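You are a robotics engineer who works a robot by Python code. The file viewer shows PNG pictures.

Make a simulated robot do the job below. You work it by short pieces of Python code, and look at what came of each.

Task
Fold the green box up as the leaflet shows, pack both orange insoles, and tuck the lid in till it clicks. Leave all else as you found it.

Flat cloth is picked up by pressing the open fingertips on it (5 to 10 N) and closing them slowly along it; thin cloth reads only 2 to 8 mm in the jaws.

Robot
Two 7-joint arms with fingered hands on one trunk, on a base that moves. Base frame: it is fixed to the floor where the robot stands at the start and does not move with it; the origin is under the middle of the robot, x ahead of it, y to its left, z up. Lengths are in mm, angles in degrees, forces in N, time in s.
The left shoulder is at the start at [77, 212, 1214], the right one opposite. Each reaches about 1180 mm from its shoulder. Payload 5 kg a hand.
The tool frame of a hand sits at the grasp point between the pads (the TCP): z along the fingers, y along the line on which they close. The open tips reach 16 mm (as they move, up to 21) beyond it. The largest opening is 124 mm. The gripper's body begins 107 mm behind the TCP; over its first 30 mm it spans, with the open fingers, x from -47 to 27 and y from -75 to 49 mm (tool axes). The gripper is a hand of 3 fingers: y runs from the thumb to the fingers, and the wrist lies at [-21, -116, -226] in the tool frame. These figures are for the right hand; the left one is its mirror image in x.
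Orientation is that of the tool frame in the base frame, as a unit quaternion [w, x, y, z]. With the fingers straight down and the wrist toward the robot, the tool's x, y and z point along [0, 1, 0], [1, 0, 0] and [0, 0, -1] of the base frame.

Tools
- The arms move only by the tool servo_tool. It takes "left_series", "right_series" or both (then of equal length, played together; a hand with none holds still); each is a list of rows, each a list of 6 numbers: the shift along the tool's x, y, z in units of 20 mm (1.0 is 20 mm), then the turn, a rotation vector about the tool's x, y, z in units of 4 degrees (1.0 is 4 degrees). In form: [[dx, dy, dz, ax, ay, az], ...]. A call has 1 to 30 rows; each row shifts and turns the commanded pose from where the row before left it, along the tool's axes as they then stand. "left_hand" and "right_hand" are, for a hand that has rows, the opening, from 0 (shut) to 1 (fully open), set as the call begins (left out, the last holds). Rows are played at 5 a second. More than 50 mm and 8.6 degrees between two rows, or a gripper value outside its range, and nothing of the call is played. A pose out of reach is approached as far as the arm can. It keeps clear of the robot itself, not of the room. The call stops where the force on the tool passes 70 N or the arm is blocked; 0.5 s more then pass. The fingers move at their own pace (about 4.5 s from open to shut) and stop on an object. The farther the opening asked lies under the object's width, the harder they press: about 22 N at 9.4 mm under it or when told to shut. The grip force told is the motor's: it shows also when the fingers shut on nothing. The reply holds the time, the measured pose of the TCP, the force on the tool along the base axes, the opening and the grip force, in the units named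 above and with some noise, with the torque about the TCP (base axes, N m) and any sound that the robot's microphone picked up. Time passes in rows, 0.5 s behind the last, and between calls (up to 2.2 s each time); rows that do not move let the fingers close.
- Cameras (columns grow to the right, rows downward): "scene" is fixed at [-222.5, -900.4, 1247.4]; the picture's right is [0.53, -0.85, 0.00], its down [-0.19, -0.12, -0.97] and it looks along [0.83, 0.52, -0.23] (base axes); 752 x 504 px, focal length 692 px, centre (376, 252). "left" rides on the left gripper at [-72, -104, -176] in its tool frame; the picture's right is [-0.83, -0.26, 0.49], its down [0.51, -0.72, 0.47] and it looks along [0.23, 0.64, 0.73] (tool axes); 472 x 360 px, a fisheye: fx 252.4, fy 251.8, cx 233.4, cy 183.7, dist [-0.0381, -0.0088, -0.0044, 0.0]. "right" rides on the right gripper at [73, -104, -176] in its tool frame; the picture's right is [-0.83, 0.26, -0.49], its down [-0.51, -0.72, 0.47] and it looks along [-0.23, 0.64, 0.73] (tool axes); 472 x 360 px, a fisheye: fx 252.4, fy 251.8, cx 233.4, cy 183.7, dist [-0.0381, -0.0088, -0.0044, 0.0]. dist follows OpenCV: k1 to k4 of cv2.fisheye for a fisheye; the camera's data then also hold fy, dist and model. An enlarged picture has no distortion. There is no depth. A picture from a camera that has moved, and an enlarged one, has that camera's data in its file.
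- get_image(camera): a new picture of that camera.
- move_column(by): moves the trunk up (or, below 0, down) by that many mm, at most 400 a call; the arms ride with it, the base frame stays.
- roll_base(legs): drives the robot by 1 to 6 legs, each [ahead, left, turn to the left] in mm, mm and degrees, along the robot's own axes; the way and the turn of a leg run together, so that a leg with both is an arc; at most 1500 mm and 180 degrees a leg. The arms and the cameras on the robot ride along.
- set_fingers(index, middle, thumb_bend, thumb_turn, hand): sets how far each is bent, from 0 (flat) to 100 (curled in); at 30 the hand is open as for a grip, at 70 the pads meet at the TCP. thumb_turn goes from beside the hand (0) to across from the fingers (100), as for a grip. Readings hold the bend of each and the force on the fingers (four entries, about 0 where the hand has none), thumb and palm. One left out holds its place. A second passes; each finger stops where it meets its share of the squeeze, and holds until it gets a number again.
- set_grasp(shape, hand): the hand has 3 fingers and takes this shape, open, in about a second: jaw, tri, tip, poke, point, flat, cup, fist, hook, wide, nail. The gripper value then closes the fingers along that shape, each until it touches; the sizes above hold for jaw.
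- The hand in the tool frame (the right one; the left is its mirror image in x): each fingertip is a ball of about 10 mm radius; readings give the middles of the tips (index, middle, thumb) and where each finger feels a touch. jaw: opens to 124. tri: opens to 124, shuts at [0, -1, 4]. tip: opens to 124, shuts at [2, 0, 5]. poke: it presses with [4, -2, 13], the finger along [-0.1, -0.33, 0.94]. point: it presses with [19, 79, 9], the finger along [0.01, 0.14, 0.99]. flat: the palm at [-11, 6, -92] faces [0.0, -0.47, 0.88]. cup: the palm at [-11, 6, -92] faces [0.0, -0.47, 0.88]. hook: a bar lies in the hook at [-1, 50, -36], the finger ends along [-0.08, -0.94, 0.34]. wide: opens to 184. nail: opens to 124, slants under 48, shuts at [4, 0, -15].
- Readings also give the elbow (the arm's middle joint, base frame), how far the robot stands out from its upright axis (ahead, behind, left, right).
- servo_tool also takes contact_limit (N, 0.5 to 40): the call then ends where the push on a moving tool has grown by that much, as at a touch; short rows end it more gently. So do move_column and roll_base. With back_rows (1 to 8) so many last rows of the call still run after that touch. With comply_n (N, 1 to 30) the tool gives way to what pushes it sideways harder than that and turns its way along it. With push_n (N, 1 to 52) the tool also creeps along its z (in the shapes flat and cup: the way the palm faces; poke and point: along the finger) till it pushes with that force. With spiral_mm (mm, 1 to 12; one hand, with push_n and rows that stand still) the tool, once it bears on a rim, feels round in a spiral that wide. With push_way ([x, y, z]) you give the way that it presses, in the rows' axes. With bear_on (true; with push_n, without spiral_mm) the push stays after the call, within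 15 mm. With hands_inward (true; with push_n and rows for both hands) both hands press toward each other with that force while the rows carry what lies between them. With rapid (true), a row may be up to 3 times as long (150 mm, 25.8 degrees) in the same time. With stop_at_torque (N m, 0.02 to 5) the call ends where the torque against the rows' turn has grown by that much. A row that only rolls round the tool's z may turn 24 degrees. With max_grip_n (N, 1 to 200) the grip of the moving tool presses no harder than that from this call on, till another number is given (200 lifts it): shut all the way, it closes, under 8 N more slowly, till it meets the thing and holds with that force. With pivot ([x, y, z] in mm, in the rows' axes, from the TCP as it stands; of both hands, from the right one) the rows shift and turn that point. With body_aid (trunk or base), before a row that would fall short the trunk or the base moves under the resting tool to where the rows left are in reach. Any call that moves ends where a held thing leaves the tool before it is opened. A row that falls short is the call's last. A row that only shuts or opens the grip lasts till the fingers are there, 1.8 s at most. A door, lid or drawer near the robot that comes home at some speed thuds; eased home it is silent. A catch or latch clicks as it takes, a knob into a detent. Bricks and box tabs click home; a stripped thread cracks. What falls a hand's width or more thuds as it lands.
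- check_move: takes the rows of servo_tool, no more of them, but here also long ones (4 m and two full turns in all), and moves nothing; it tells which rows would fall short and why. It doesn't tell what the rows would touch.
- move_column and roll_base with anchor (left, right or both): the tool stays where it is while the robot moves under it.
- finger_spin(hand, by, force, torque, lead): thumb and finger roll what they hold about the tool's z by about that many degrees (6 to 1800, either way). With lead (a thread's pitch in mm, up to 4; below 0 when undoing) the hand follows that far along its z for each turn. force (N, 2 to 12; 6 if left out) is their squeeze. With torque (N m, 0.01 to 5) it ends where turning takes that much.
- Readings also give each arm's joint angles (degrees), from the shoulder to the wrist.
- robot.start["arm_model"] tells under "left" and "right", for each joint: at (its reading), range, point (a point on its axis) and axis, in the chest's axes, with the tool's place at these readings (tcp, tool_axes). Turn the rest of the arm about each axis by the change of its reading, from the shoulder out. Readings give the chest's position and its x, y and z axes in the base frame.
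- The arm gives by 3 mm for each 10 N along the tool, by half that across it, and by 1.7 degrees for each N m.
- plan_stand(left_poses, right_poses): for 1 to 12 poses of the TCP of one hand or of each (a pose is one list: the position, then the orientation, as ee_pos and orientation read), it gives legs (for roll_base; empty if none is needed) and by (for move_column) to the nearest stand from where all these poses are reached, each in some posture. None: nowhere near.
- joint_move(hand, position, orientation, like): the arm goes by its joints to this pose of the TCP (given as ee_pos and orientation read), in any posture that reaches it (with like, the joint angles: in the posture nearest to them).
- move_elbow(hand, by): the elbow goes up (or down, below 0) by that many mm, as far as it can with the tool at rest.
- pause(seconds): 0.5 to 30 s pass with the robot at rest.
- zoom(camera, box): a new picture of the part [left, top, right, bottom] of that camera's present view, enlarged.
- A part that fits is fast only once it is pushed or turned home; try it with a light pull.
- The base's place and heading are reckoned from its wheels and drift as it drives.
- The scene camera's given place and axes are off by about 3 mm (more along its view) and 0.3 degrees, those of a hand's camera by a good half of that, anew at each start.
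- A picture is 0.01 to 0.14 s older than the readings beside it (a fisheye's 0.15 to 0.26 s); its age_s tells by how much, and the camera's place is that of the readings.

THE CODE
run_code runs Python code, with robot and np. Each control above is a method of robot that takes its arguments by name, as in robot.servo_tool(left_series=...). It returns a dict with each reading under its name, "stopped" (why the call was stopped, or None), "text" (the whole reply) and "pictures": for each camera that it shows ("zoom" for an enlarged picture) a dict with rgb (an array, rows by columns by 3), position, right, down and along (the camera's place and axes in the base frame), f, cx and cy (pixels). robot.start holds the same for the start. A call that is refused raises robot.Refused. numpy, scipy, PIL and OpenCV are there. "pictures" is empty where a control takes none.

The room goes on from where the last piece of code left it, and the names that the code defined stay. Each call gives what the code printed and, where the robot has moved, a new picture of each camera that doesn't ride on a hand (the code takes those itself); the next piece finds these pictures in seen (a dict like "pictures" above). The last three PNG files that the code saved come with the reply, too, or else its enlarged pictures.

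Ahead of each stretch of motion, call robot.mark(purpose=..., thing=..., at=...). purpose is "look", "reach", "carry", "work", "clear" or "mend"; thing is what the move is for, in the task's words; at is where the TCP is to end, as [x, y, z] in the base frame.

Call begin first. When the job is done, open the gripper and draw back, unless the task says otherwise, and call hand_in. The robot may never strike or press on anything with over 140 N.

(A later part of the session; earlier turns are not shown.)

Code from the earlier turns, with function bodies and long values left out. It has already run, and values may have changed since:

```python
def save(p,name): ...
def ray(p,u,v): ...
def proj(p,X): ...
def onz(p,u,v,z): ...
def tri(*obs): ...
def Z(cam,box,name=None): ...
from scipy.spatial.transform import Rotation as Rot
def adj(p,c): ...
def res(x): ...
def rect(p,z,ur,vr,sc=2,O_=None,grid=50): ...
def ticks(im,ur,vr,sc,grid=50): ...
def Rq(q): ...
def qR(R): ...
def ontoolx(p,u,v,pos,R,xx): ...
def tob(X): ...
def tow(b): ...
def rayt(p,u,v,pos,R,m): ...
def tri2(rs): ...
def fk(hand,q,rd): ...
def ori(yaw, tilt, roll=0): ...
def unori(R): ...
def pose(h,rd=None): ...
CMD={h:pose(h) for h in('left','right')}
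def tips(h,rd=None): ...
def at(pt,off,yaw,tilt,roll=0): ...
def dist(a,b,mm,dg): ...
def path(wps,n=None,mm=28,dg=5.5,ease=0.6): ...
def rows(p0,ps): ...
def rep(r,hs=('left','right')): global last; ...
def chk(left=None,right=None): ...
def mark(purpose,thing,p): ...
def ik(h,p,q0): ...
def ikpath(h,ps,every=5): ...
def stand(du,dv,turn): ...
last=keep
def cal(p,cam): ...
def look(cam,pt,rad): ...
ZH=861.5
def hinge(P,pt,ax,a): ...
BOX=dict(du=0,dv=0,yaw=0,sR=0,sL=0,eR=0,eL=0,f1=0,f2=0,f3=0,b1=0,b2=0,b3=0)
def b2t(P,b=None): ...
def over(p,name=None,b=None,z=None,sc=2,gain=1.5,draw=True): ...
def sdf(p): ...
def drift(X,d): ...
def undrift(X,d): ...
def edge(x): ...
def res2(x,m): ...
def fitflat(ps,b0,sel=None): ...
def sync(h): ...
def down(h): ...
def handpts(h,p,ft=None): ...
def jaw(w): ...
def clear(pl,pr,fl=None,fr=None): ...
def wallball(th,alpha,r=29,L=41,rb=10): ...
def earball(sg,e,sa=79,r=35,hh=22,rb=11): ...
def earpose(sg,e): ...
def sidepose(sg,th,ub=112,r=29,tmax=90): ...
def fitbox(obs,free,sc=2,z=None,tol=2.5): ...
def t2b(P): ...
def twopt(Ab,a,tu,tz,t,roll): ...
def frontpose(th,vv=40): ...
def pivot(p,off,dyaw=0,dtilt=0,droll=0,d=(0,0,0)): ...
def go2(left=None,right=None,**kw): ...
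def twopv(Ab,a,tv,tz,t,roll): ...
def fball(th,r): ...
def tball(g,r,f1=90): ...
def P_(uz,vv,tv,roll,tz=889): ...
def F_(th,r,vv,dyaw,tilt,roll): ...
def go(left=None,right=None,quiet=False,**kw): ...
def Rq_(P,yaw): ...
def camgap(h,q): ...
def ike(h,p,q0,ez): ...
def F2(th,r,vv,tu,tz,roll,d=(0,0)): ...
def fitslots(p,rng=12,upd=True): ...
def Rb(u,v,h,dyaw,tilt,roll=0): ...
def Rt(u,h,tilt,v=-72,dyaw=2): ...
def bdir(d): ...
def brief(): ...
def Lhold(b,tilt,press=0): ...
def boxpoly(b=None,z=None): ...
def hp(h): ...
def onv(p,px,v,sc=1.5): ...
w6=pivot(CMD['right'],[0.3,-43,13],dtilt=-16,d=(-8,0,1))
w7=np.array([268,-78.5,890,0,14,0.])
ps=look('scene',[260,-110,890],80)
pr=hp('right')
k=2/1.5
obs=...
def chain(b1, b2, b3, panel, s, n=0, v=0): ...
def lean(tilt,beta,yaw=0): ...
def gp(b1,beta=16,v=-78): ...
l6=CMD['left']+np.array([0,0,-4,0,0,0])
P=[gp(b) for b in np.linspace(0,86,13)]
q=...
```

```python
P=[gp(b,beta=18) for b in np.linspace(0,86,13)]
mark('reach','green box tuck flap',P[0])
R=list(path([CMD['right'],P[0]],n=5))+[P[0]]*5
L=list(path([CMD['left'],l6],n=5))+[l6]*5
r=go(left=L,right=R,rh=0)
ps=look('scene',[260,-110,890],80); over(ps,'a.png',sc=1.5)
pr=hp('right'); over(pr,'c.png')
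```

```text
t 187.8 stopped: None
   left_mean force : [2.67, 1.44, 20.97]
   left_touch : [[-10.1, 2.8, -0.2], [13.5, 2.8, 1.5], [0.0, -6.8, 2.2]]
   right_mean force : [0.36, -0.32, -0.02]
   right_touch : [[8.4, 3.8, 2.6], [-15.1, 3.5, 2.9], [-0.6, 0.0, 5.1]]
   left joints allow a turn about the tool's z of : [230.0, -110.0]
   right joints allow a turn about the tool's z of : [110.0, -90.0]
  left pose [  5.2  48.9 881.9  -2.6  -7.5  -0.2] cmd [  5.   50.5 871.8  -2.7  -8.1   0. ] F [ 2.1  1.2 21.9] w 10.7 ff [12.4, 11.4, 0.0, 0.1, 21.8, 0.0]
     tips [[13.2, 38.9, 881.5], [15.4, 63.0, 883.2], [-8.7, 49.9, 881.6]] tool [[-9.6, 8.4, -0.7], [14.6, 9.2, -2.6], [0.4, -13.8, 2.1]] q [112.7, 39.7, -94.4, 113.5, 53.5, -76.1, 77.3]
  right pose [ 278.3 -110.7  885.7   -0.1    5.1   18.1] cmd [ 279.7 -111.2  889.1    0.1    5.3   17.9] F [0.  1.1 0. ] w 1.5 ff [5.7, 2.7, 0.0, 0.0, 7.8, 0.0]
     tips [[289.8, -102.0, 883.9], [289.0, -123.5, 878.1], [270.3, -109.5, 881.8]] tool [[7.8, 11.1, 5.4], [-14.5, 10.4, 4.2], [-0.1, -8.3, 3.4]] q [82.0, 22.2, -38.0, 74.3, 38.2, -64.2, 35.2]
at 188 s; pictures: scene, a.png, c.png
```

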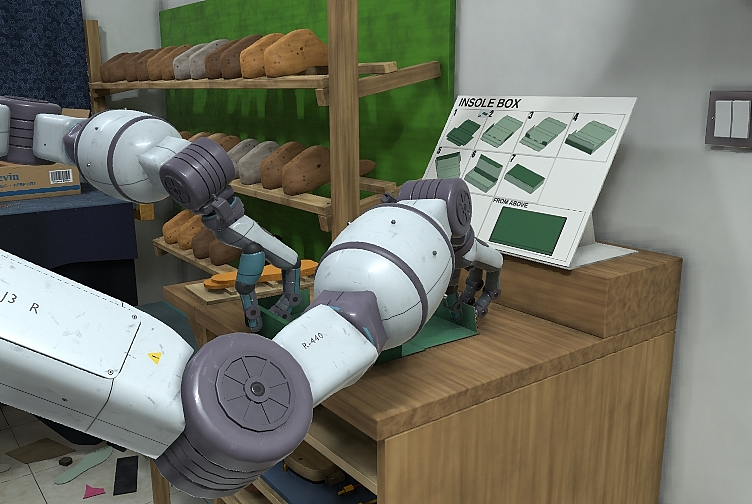

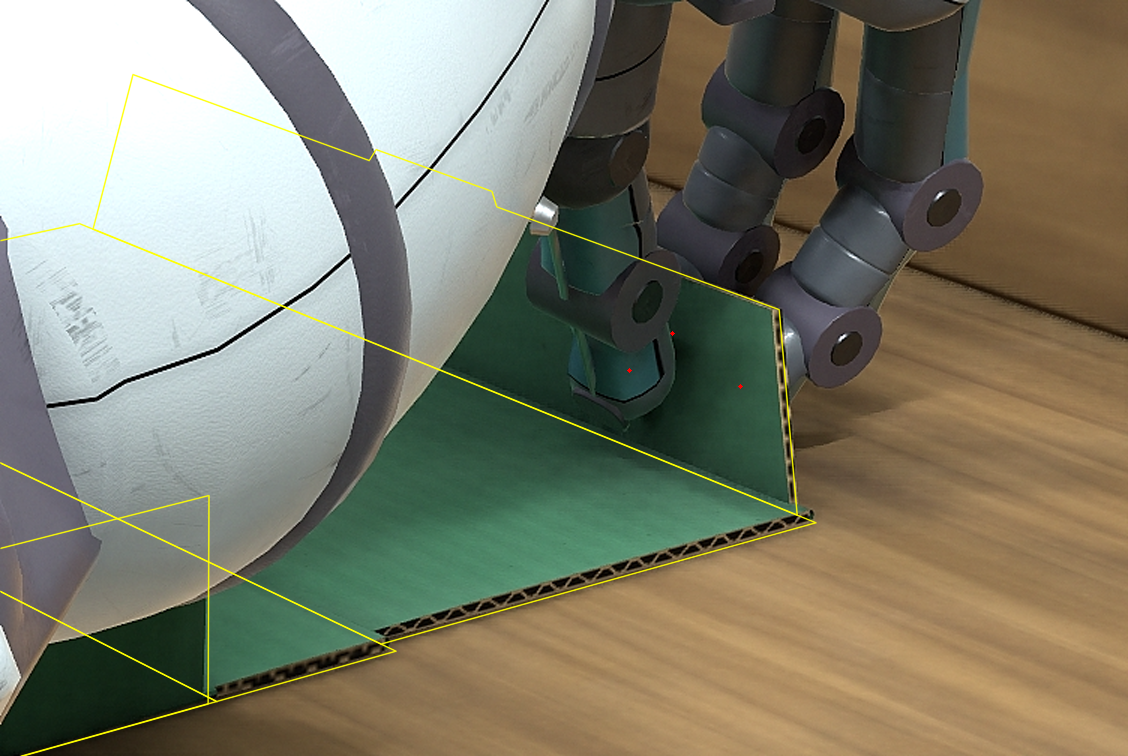

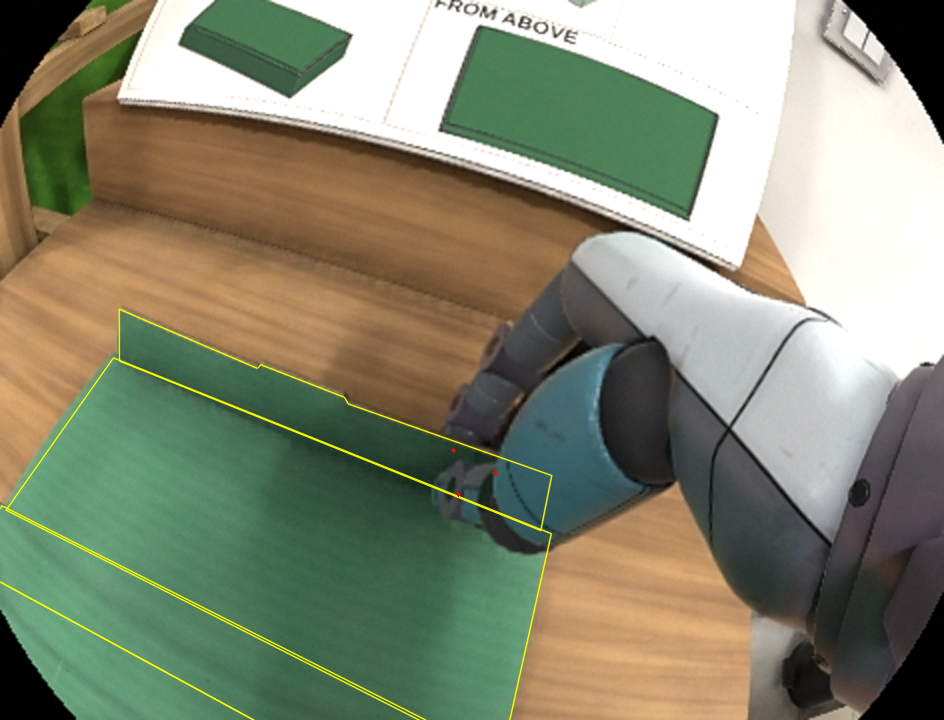

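```python
def gp(b1,beta=18,v=-78,b2=None):
    b2=25*np.tanh(0.72*b1/25) if b2 is None else b2; a=b1+b2
    return at(chain(b1,b2,83-8*a/110,'tuck',21.5,0,v),[0,0,4],*lean(5+a*70/110,beta,BOX['yaw']))
P=[CMD['right']]+[gp(b) for b in np.linspace(0,88,13)[1:]]
mark('work','green box lid and back wall',P[-1])
R=path(P,n=18)
r=go(right=R)
BOX.update(b1=88,b2=25,b3=75)
ps=look('scene',[80,-110,940],150); over(ps,'a.png',sc=1.5)
pr=hp('right'); over(pr,'c.png')
pl=hp('left'); over(pl,'b.png')
```

```text
t 192.1 stopped: None
   left_touch : [[-12.0, -0.7, 3.6], [18.7, 0.6, 4.7], [-0.2, -13.7, -7.7]]
   right_touch : [[9.6, 2.6, 4.3], [-14.1, 3.1, 3.9], [0.6, -1.1, 1.2]]
   right joints allow a turn about the tool's z of : [200.0, -130.0]
  left pose [  4.2  48.7 881.5  -2.8  -7.   -0.1] cmd [  5.   50.5 871.8  -2.7  -8.1   0. ] F [-8.3  2.  18.8] w 11.9 ff [11.1, 11.4, 0.0, 0.0, 26.4, 0.0]
     tips [[10.5, 39.0, 884.2], [12.8, 63.3, 885.4], [-13.5, 49.4, 879.5]] tool [[-9.4, 6.3, -3.5], [15.0, 7.3, -4.8], [-0.2, -17.4, 4.2]] q [112.4, 39.8, -94.6, 113.9, 52.5, -76.0, 77.7]
  right pose [  52.7 -105.2 1005.6   15.5   77.3    4.3] cmd [  53.4 -105.1 1007.3   16.    77.3    4.1] F [ 3.1 -0.8 -1.8] w 2.0 ff [10.6, 6.9, 0.1, 0.0, 18.2, 0.0]
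     tips [[56.4, -94.9, 1014.1], [63.5, -118.9, 1013.7], [54.1, -103.6, 997.2]] tool [[9.6, 9.0, 4.4], [-15.4, 10.5, 4.5], [0.6, -7.9, 3.6]] q [32.6, 14.1, -12.9, 120.1, -32.1, -7.9, 50.7]
at 192 s; pictures: scene, a.png, c.png, b.png
```

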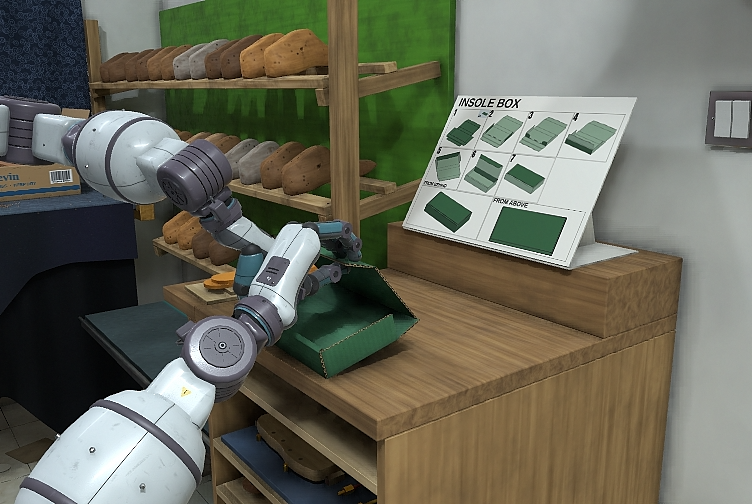

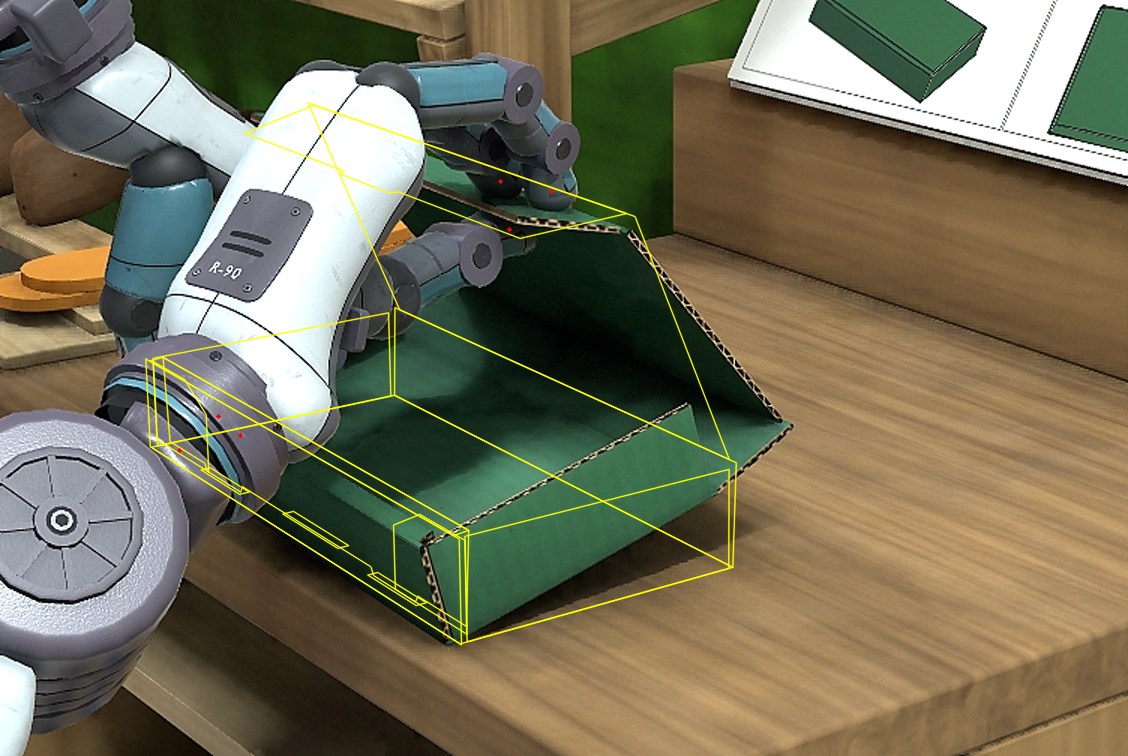

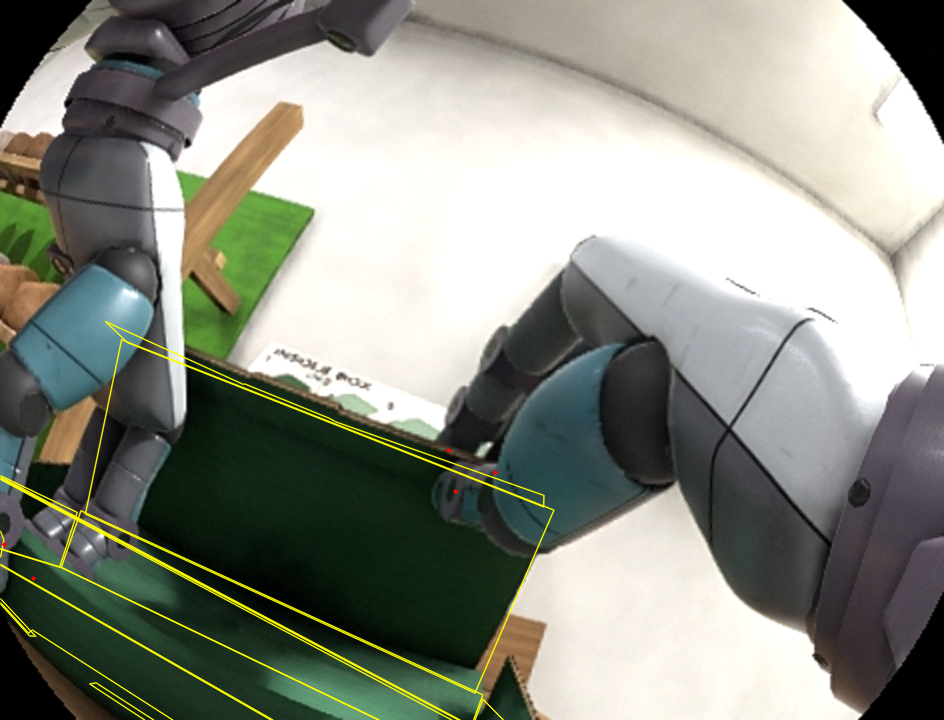

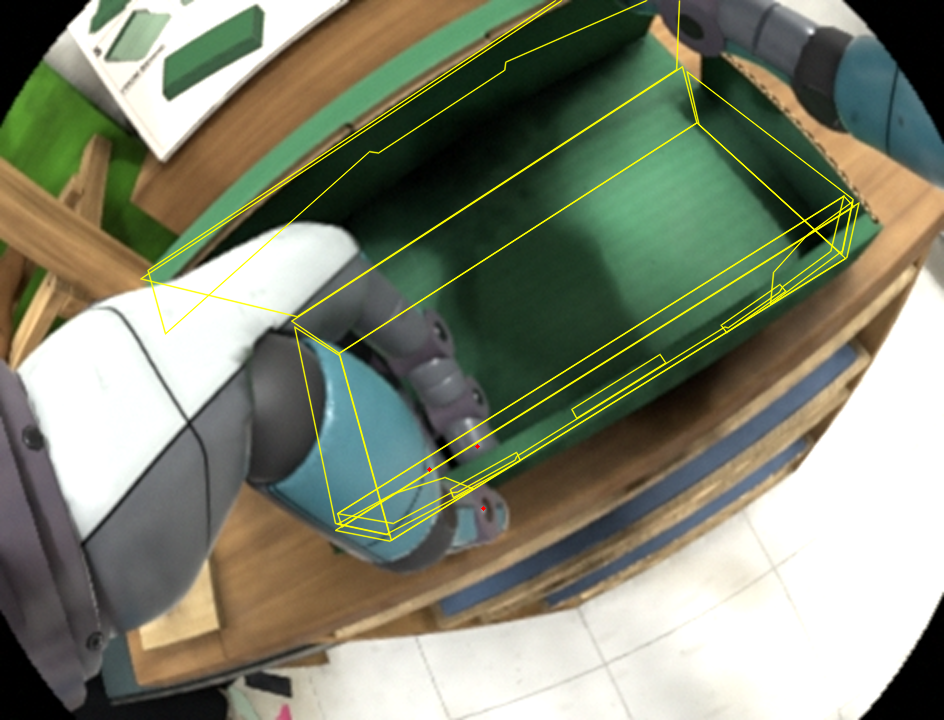

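```python
def gp2(b1,b2,tilt,b3=80): return at(chain(b1,b2,b3,'tuck',21.5,0,-78),[0,0,4],*lean(tilt,18,BOX['yaw']))
ra=gp2(8,70,58); rm=gp2(12,92,70)
print(CMD['right'],rm,ra)
l7=np.array([5,49.5,884.5,-2.7,-5,0]); l8=np.array([-7,49.5,886,-2,0,0]); l9=np.array([-7,49.5,866,-2,0,0])
R=list(path([CMD['right'],rm,ra],n=9))+[ra]*2
L=[CMD['left']]*8+list(path([CMD['left'],l7],n=3))
print([clear(a,b,fl=jaw(11),fr=jaw(3)) for a,b in zip(L,R)])
Pc=[ra,gp2(25,66,66),gp2(45,60,76),gp2(62,55,85)]
print(np.round(Pc,0),[clear(l9+[0,0,14,0,0,0],b,fl=jaw(11),fr=jaw(3)) for b in Pc],chain(62,55,75,'tuck',40.5,0,75))
mark('mend','green box back wall',ra)
r=go(left=L,right=R)
BOX.update(b1=8,b2=70,b3=80)
ps=look('scene',[100,-110,930],150); over(ps,'a.png',sc=1.5)
pr=hp('right'); over(pr,'c.png')
```

```text
[  53.4 -105.1 1007.3   16.    77.3    4.1] [ 110.3 -106.6  980.4   15.4   70.9    6.1] [ 163.7 -108.1  988.6   13.9   59.3    9.4]
[(78, 13, 8), (85, 13, 8), (95, 13, 8), (105, 13, 8), (94, 13, 13), (82, 13, 13), (71, 13, 13), (61, 13, 13), (56, 13, 13), (59, 13, 13), (61, 13, 13)]
[[ 164. -108.  989.   14.   59.    9.]
 [ 133. -107.  998.   15.   67.    7.]
 [  97. -106. 1001.   16.   77.    4.]
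 [  65. -105.  995.   16.   85.    2.]] [(59, 13, 13), (67, 13, 13), (93, 13, 13), (99, 13, 8)] [ 53.9  49.2 992.2]
t 195.5 stopped: None
   left_touch : [[-9.8, 1.6, -0.7], [13.6, 2.1, -1.7], [-0.3, -7.1, 3.5]]
   right_touch : [[8.4, 4.0, 4.6], [-16.6, 2.7, 3.6], [0.5, -0.4, 2.2]]
   left joints allow a turn about the tool's z of : [230.0, -100.0]
   right joints allow a turn about the tool's z of : [60.0, -270.0]
  left pose [  3.6  47.  885.5  -2.4  -5.   -0. ] cmd [  5.   49.5 884.5  -2.7  -5.    0. ] F [-1.   0.9 -0.2] w 11.3 ff [10.6, 6.1, 0.0, 0.1, 17.7, 0.1]
     tips [[12.5, 37.0, 885.6], [13.6, 61.7, 888.0], [-10.8, 48.7, 883.8]] tool [[-9.6, 9.3, -0.9], [15.2, 9.1, -3.3], [1.1, -14.3, 2.9]] q [112.5, 40.0, -94.6, 115.4, 50.2, -76.6, 79.4]
  right pose [ 166.2 -108.7  985.6   13.6   59.2    9.5] cmd [ 163.7 -108.1  988.6   13.9   59.3    9.4] F [ 1.2 -2.   1.4] w 2.6 ff [12.3, 7.1, 0.0, 0.0, 18.6, 0.1]
     tips [[172.3, -98.4, 992.6], [178.6, -122.7, 989.4], [164.7, -107.0, 977.2]] tool [[9.6, 9.0, 4.4], [-15.7, 10.1, 4.2], [0.6, -7.9, 3.6]] q [52.5, 27.0, -26.8, 109.9, -14.3, -29.6, 55.1]
at 196 s; pictures: scene, a.png, c.png
```

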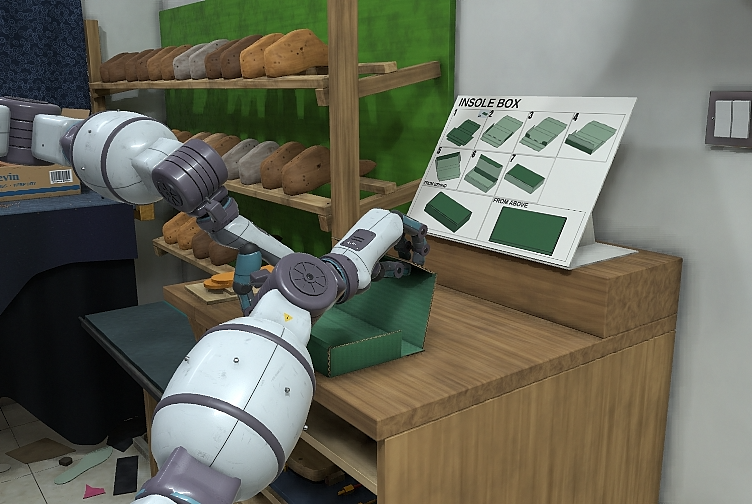

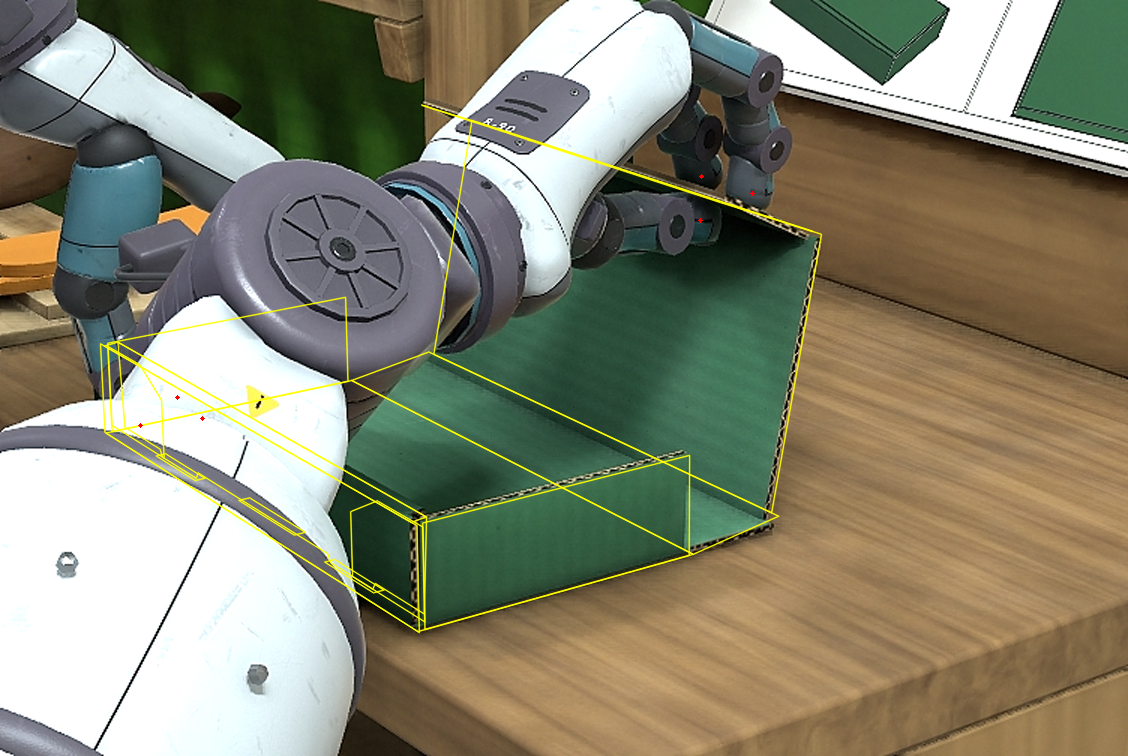

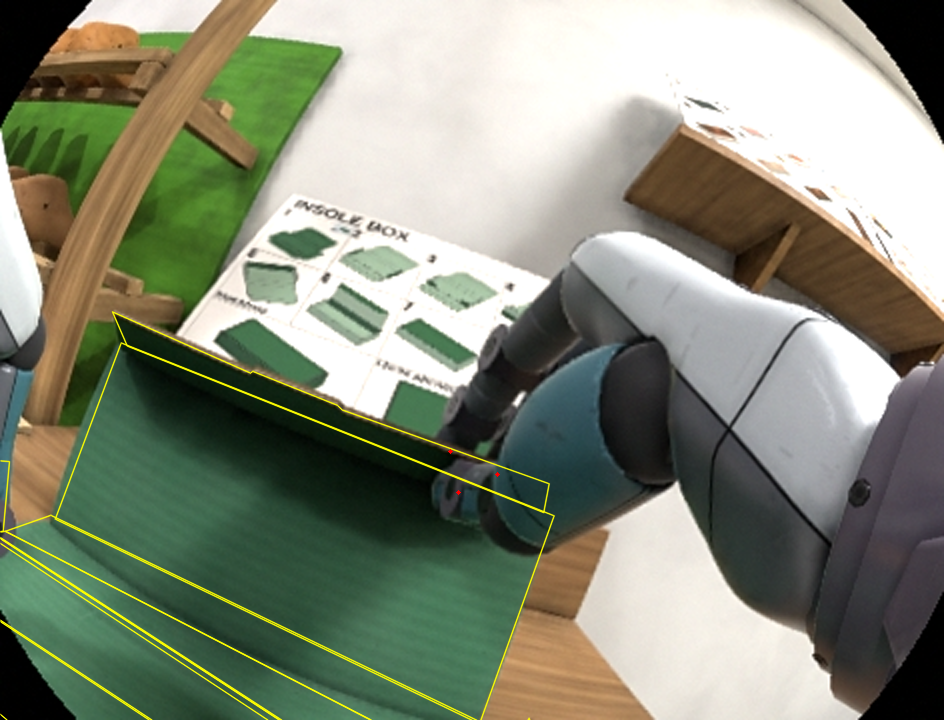

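```python
mark('work','green box floor',l9)
r=robot.set_fingers(index=30,middle=30,thumb_bend=66,hand='left'); rep(r,('left',))
if r['stopped']: sync('left'); sync('right')
r=go2(left=list(path([CMD['left'],l8+[2,0,-2,0,0,0],l9],n=5)))
ps=look('scene',[100,-110,930],150); over(ps,'a.png',sc=1.5)
pl=hp('left'); over(pl,'b.png')
```

```text
t 196.8 stopped: None
   left_mean force : [-0.47, 0.97, -0.13]
   left_touch : [None, None, [-2.4, 0.3, 2.0]]
   right_mean force : [0.4, -1.33, 0.13]
   right_touch : [[10.6, 3.5, 3.9], [-15.1, 2.6, 4.4], [0.9, -0.4, 2.4]]
  left pose [  3.7  46.8 885.9  -2.6  -5.   -0. ] cmd [  5.   49.5 884.5  -2.7  -5.    0. ] F [ 0.3  1.6 -0.4] w 42.9 ff [0.0, 0.0, 0.1, 0.1, 1.1, 0.0]
     tips [[49.9, 33.3, 876.8], [49.3, 58.3, 875.4], [-6.3, 45.6, 884.0]] tool [[-11.4, 47.4, 5.0], [13.6, 45.8, 6.6], [-1.6, -9.7, 2.7]] q [112.5, 40.0, -94.6, 115.4, 50.1, -76.7, 79.4]
t 198.3 stopped: None
   left_touch : [[-13.9, 72.5, 11.9], [13.6, 75.6, 11.7], [-1.8, -16.3, 14.5]]
   right_touch : [[10.6, 2.9, 4.1], [-15.0, 1.7, 3.6], [1.4, 0.4, 1.7]]
   left joints allow a turn about the tool's z of : [240.0, -90.0]
t 198.3 stopped: None
   left_touch : [[-13.9, 72.5, 11.9], [13.6, 75.6, 11.7], [-1.8, -16.3, 14.5]]
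   right_touch : [[10.6, 2.9, 4.1], [-15.0, 1.7, 3.6], [1.4, 0.4, 1.7]]
   left joints allow a turn about the tool's z of : [240.0, -90.0]
  left pose [ -9.5  47.3 874.7  -2.3   0.2  -0.1] cmd [ -7.   49.5 866.   -2.    0.    0. ] F [-3.4  1.6 14. ] w 71.4 ff [0.6, 2.9, 0.1, 0.0, 11.1, 0.1]
     tips [[61.9, 31.7, 872.4], [65.2, 57.0, 873.6], [-23.6, 48.2, 873.1]] tool [[-12.8, 71.9, 2.6], [12.6, 74.2, 1.3], [0.3, -14.2, 1.6]] q [110.3, 41.0, -95.4, 119.5, 41.7, -77.5, 84.0]
  right pose [ 163.  -109.4  985.8   13.5   59.2    9.3] cmd [ 163.7 -108.1  988.6   13.9   59.3    9.4] F [ 0.3  0.3 -1.4] w 2.6 ff [11.9, 6.1, 0.0, 0.1, 19.2, 0.0]
     tips [[169.1, -99.5, 992.5], [173.9, -123.9, 989.2], [160.3, -108.1, 979.2]] tool [[9.1, 8.8, 4.4], [-15.9, 8.9, 3.1], [0.8, -7.1, 1.5]] q [52.4, 27.0, -26.8, 109.9, -14.4, -29.8, 55.0]
at 198 s; pictures: scene, a.png, b.png
```

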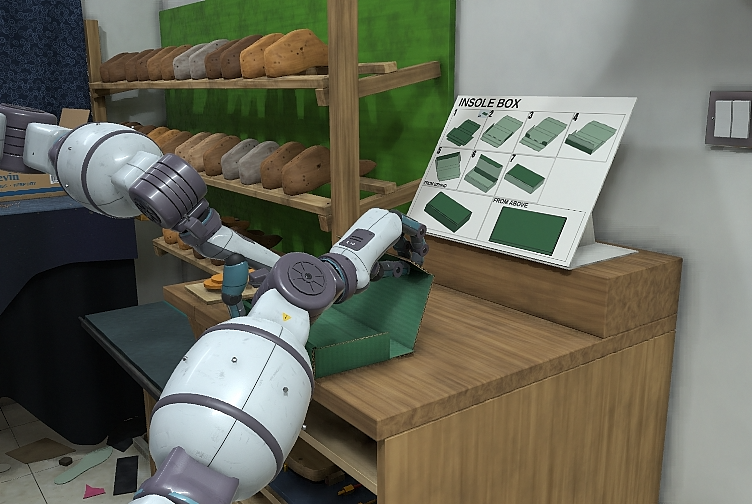

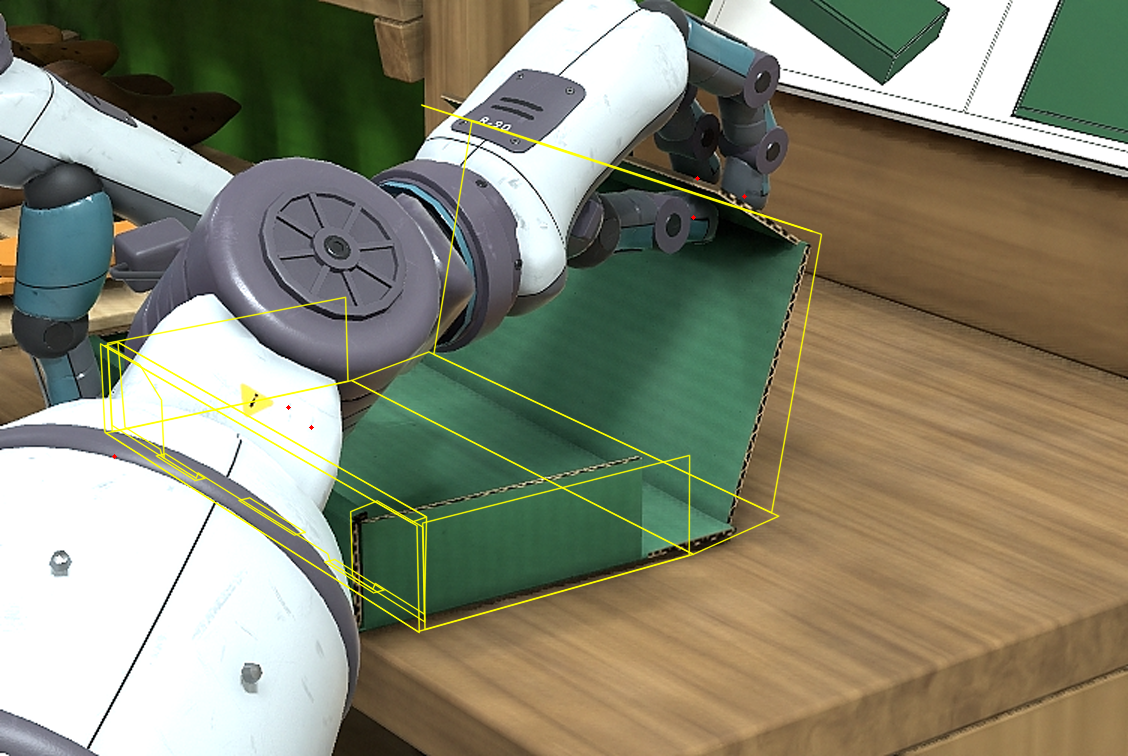

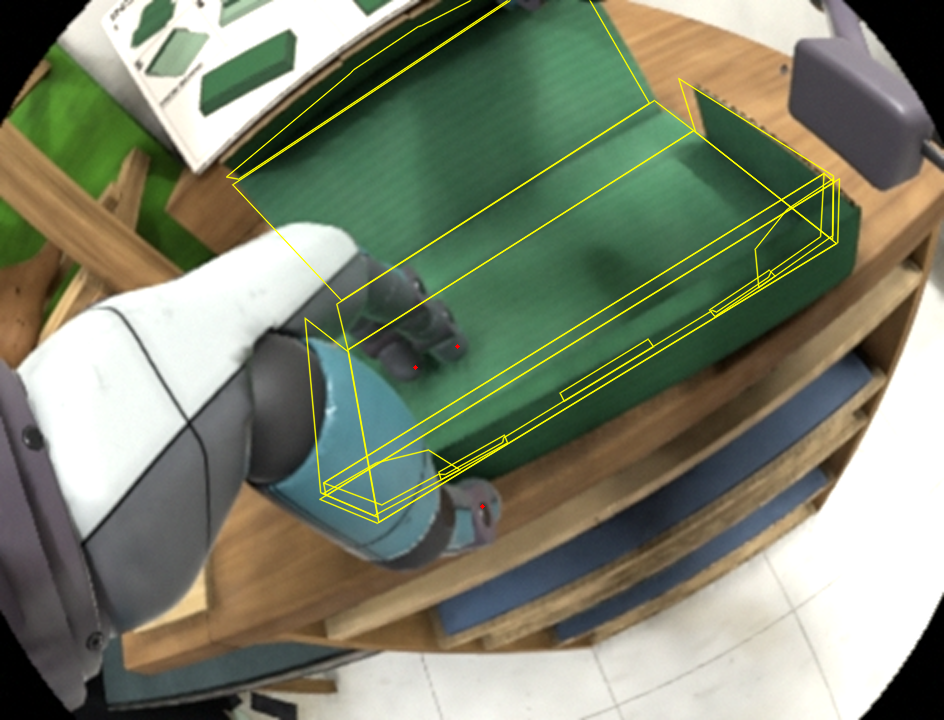

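```python
l10=pivot(CMD['left'],[0,73,11],dtilt=-7,d=(0,0,-5))
r=go(left=path([CMD['left'],l10],n=3))
ps=look('scene',[100,-110,930],150); over(ps,'a.png',sc=1.5,draw=False)
pl=hp('left'); over(pl,'b.png',draw=False)
```

```text
t 199.4 stopped: None
   left_touch : [None, [13.5, 76.1, 12.8], [-4.3, -2.6, 1.1]]
   right_touch : [[10.2, 2.2, 3.7], [-15.2, 2.0, 3.1], [0.6, -0.1, 3.1]]
   left joints allow a turn about the tool's z of : [230.0, -100.0]
  left pose [ -6.8  46.  879.8  -2.   -4.2   0.1] cmd [ -5.1  49.4 869.8  -2.   -7.    0. ] F [-7.8  1.3 16.9] w 70.4 ff [0.0, 21.6, 0.1, 0.0, 6.6, 0.0]
     tips [[66.7, 29.6, 872.5], [67.0, 57.5, 873.2], [-18.1, 41.4, 879.7]] tool [[-13.8, 74.4, 1.8], [14.1, 73.6, 1.2], [-5.0, -11.1, 0.9]] q [111.5, 40.1, -94.8, 116.8, 48.0, -77.4, 81.2]
  right pose [ 162.3 -108.9  985.9   13.6   59.2    9.3] cmd [ 163.7 -108.1  988.6   13.9   59.3    9.4] F [ 0.1  0.  -2. ] w 2.6 ff [11.8, 6.3, 0.0, 0.0, 19.2, 0.0]
     tips [[168.4, -99.1, 992.6], [173.2, -123.4, 989.3], [159.5, -107.6, 979.3]] tool [[9.1, 8.8, 4.4], [-15.9, 8.9, 3.1], [0.8, -7.1, 1.5]] q [52.3, 26.9, -26.8, 109.9, -14.4, -29.7, 55.0]
at 199 s; pictures: scene, a.png, b.png
```

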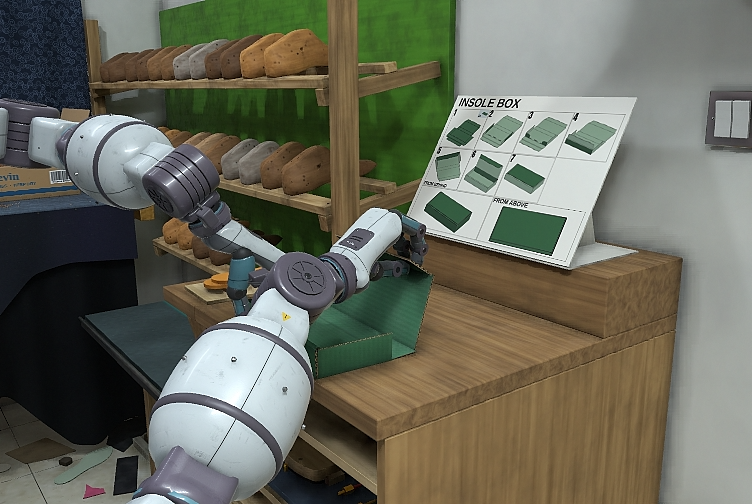

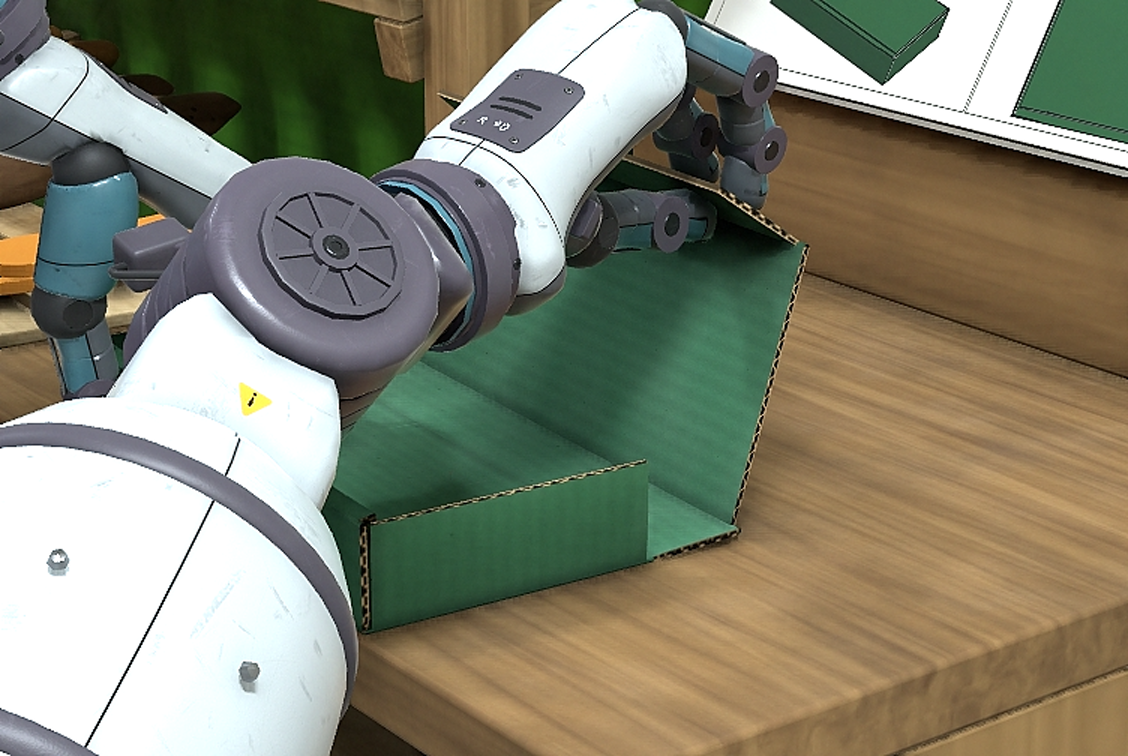

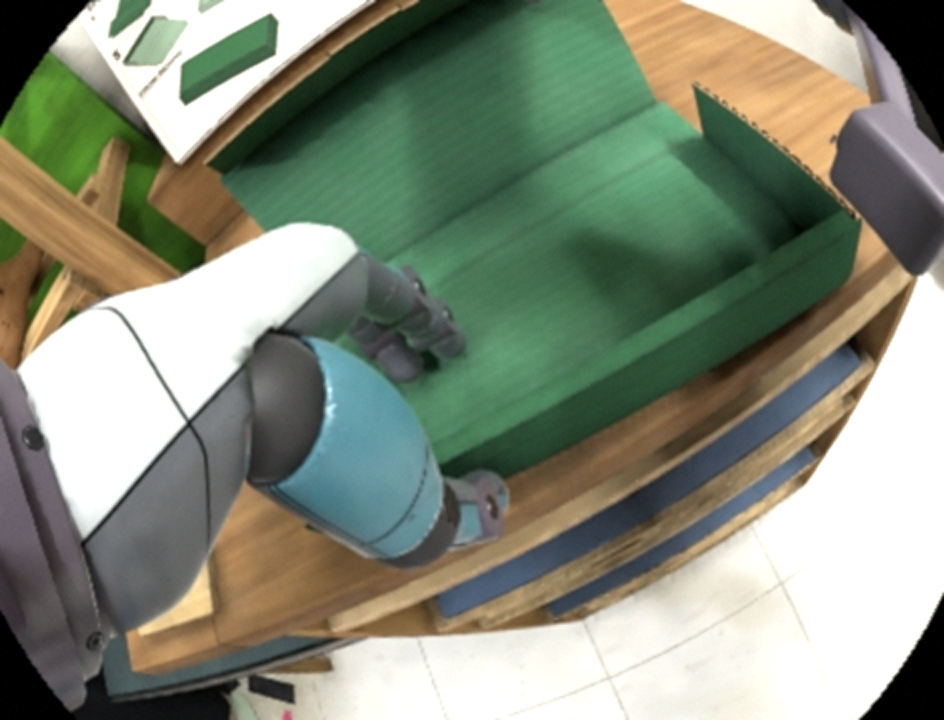

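```python
obs=[(ps,(365*k,630*k),'front',3),(ps,(646*k,462*k),'sideR',2),(ps,(737*k,533*k),'back',2),(ps,(806*k,246*k),'lid',2),(ps,(439*k,95*k),'tuck',1),(pl,(696,84),'sideR',2),(pl,(222,177),'lid',1),(pl,(853,277),'front',3),(pl,(660,102),'back',2)]
fitbox(obs,['du','dv','yaw','b1','b2','b3'],tol=6)
G=t2b(tips('right')[:2].mean(0)*.5+tips('right')[2]*.5);print(G, t2b(chain(BOX['b1'],BOX['b2'],BOX['b3'],'tuck',21.5,0,-78)))
def gp2(b1,b2,tilt,b3=78): return at(chain(b1,b2,b3,'tuck',21.5,0,G[1]+2)+[0,0,2.5],[0,0,4],*lean(tilt,18,BOX['yaw']))
Pc=[CMD['right'],gp2(8,72,62),gp2(25,70,70),gp2(45,62,80),gp2(60,55,87)]
print(np.round(Pc,0),[clear(pose('left'),b,fr=jaw(3)) for b in Pc],chain(60,55,75,'tuck',40.5,0,75))
A,ra_=handpts('left',pose('left'))
for b1,b2 in((45,62),(60,55),(65,55)):
    E=np.array([chain(b1,b2,75,'tuck',40.5,0,v) for v in np.arange(0,112,5)]); print((np.linalg.norm(A[:,None]-E[None],axis=2)-ra_[:,None]).min())
```

```text
{'du': -98.0, 'dv': -19.1, 'yaw': -4.6, 'b1': 6.5, 'b2': 66.3, 'b3': 73.8} res mm [-0.4  1.3  0.6 -0.4  2.1 -2.6  0.9 -0.1 -0.7 -0.4 -0.9  1.2  2.   2.  -2.   2.3  2.8  0.5]
[269.9 -81.  985.1] [269.4 -78.  986.6]
[[ 164. -108.  989.   14.   59.    9.]
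 [ 145. -107.  992.   11.   63.    8.]
 [ 111. -104.  999.   12.   71.    6.]
 [  79. -102. 1002.   13.   80.    3.]
 [  55. -100.  999.   13.   87.    1.]] [(57, 13, 13), (56, 13, 13), (73, 13, 13), (89, 13, 8), (74, 13, 8)] [ 52.7  56.  994.6]
29.201805111639516
6.783846613173683
-6.006572742147215
at 199 s; pictures: none, as the robot has not moved
```

```python
mark('work','green box back wall',Pc[-1])
r=go(right=path(Pc,n=12))
BOX.update(b1=60,b2=55,b3=75)
ps=look('scene',[80,-110,930],150); over(ps,'a.png',sc=1.5)
pl=hp('left'); over(pl,'b.png')
```

```text
t 202.3 stopped: None
   left_touch : [None, [11.2, 77.3, 12.7], [-2.6, -2.3, 0.1]]
   right_touch : [[7.7, 3.3, 3.4], [-15.6, 1.4, 1.8], [-0.2, -0.9, 3.4]]
   right joints allow a turn about the tool's z of : [40.0, -80.0]
  left pose [ -6.2  46.4 881.6  -2.2  -3.9  -0. ] cmd [ -5.1  49.4 869.8  -2.   -7.    0. ] F [-7.9  1.5 19.6] w 70.3 ff [0.0, 21.7, 0.0, 0.0, 7.4, 0.0]
     tips [[67.3, 29.8, 874.8], [69.1, 56.2, 875.4], [-15.2, 44.1, 881.8]] tool [[-13.8, 74.4, 1.8], [12.7, 75.1, 1.1], [-2.7, -8.9, 0.4]] q [111.5, 40.2, -94.8, 117.0, 47.7, -77.4, 81.4]
  right pose [ 54.5 -99.4 997.1  13.4  86.8   1.1] cmd [ 55.4 -99.9 999.5  13.4  87.1   0.9] F [ 3.9 -1.5 -4.9] w 1.8 ff [10.7, 5.2, 0.0, 0.1, 19.5, 0.0]
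     tips [[57.4, -91.1, 1005.9], [62.4, -114.1, 1005.9], [57.5, -98.4, 988.6]] tool [[7.6, 8.9, 4.3], [-15.9, 9.3, 3.8], [0.1, -8.3, 3.6]] q [29.4, -1.4, -4.1, 114.4, -43.7, 12.0, 48.2]
at 202 s; pictures: scene, a.png, b.png
```

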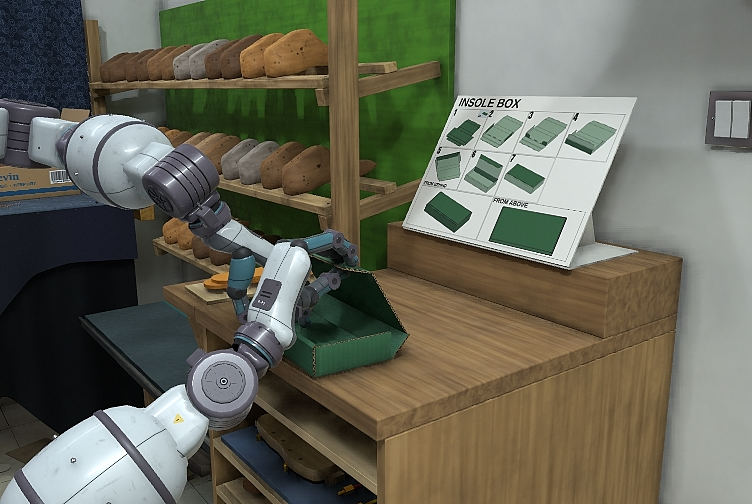

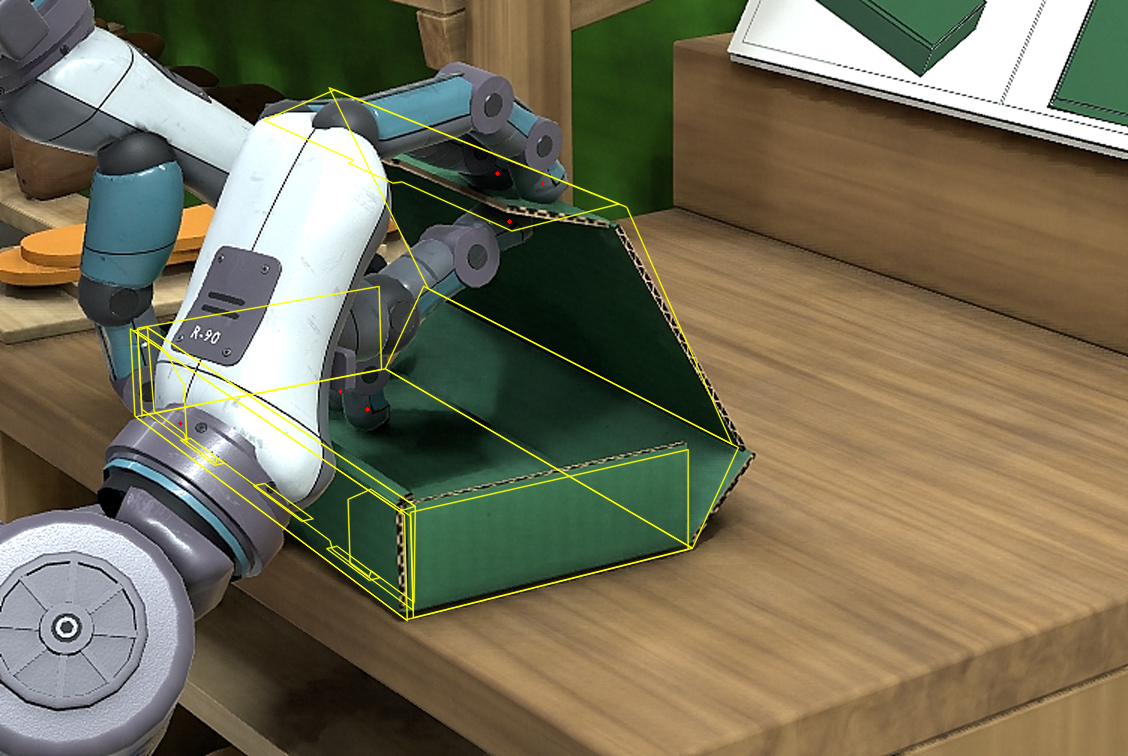

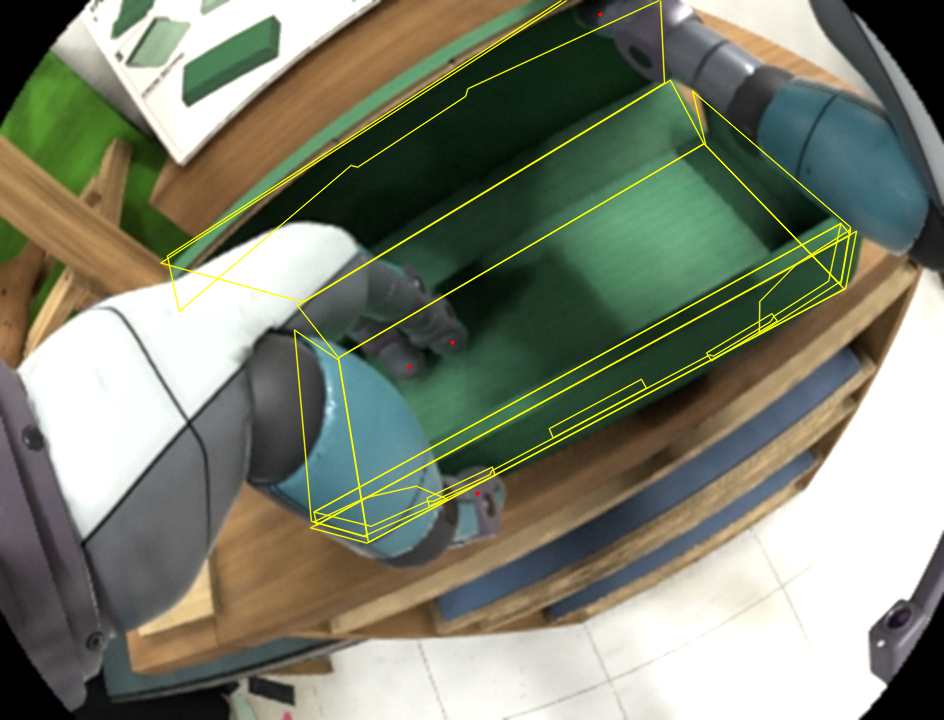

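```python
Bc=dict(BOX)
p1=gp2(35,55,68,80); p2=gp2(20,50,54,82)
BOX.update(du=-55,dv=-20,yaw=0)
p3=gp2(17,47,52,83)
R=list(path([CMD['right'],p1,p2,p3],n=13))
la=np.array([-6.5,48,881.5,-2,-4,0.]); lb=np.array([32,47,882,0,-4,0.])
L=[CMD['left']]*5+list(path([CMD['left'],la],n=3))+list(path([la,lb],n=5))
print(np.round([p1,p2,p3]),np.round(R)[:,0],[clear(a,b,fr=jaw(3))[0] for a,b in zip(L,R)])
mark('carry','green box',p3)
r=go(left=L,right=R)
BOX.update(b1=17,b2=47,b3=83)
ps=look('scene',[130,-110,930],160); over(ps,'a.png',sc=1.5)
pl=hp('left'); over(pl,'b.png')
```

```text
[[ 117. -105. 1007.   12.   69.    7.]
 [ 163. -109.  998.   10.   55.   10.]
 [ 226. -100.  993.   14.   53.   11.]] [ 61.  70.  81.  93. 107. 122. 136. 150. 166. 184. 201. 215. 226.] [72, 77, 84, 83, 67, 52, 41, 34, 33, 36, 40, 44, 48]
t 205.0 stopped: stopped in row 9 (left hand): the held thing left the tool; the commanded pose is now the measured one
   right_touch : [[7.4, 3.3, 4.0], [-15.5, 3.0, 3.9], [0.5, -0.5, 2.9]]
   left joints allow a turn about the tool's z of : [230.0, -100.0]
   right joints allow a turn about the tool's z of : [50.0, -280.0]
   stopped in row 9 (left hand) : the held thing left the tool; the commanded pose is now the measured one
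  left pose [ -2.9  44.4 884.2  -1.9  -3.9  -0.1] cmd [ -2.9  44.4 884.2  -1.9  -3.9  -0.1] F [0.1 0.4 0.7] w 74.9 ff [0.0, 0.0, 0.1, 0.0, 0.0, 0.0]
     tips [[71.2, 29.8, 876.6], [70.5, 55.0, 878.9], [-17.3, 44.6, 883.3]] tool [[-12.0, 74.9, 2.5], [13.1, 73.2, 0.2], [-0.3, -14.3, 1.9]] q [111.8, 40.2, -94.5, 116.9, 48.2, -77.5, 81.3]
  right pose [ 161.1 -108.2  998.4   10.3   55.5   10.2] cmd [ 161.1 -108.2  998.4   10.3   55.5   10.2] F [ 0.3 -1.5  0.7] w 2.2 ff [12.5, 6.1, 0.0, 0.0, 17.9, 0.1]
     tips [[168.4, -100.1, 1004.6], [173.5, -122.6, 1001.4], [158.4, -107.2, 990.7]] tool [[7.6, 8.9, 4.3], [-15.6, 10.2, 4.6], [0.0, -7.9, 2.4]] q [54.2, 26.8, -27.5, 112.4, -11.6, -38.1, 53.3]
at 205 s; pictures: scene, a.png, b.png
```

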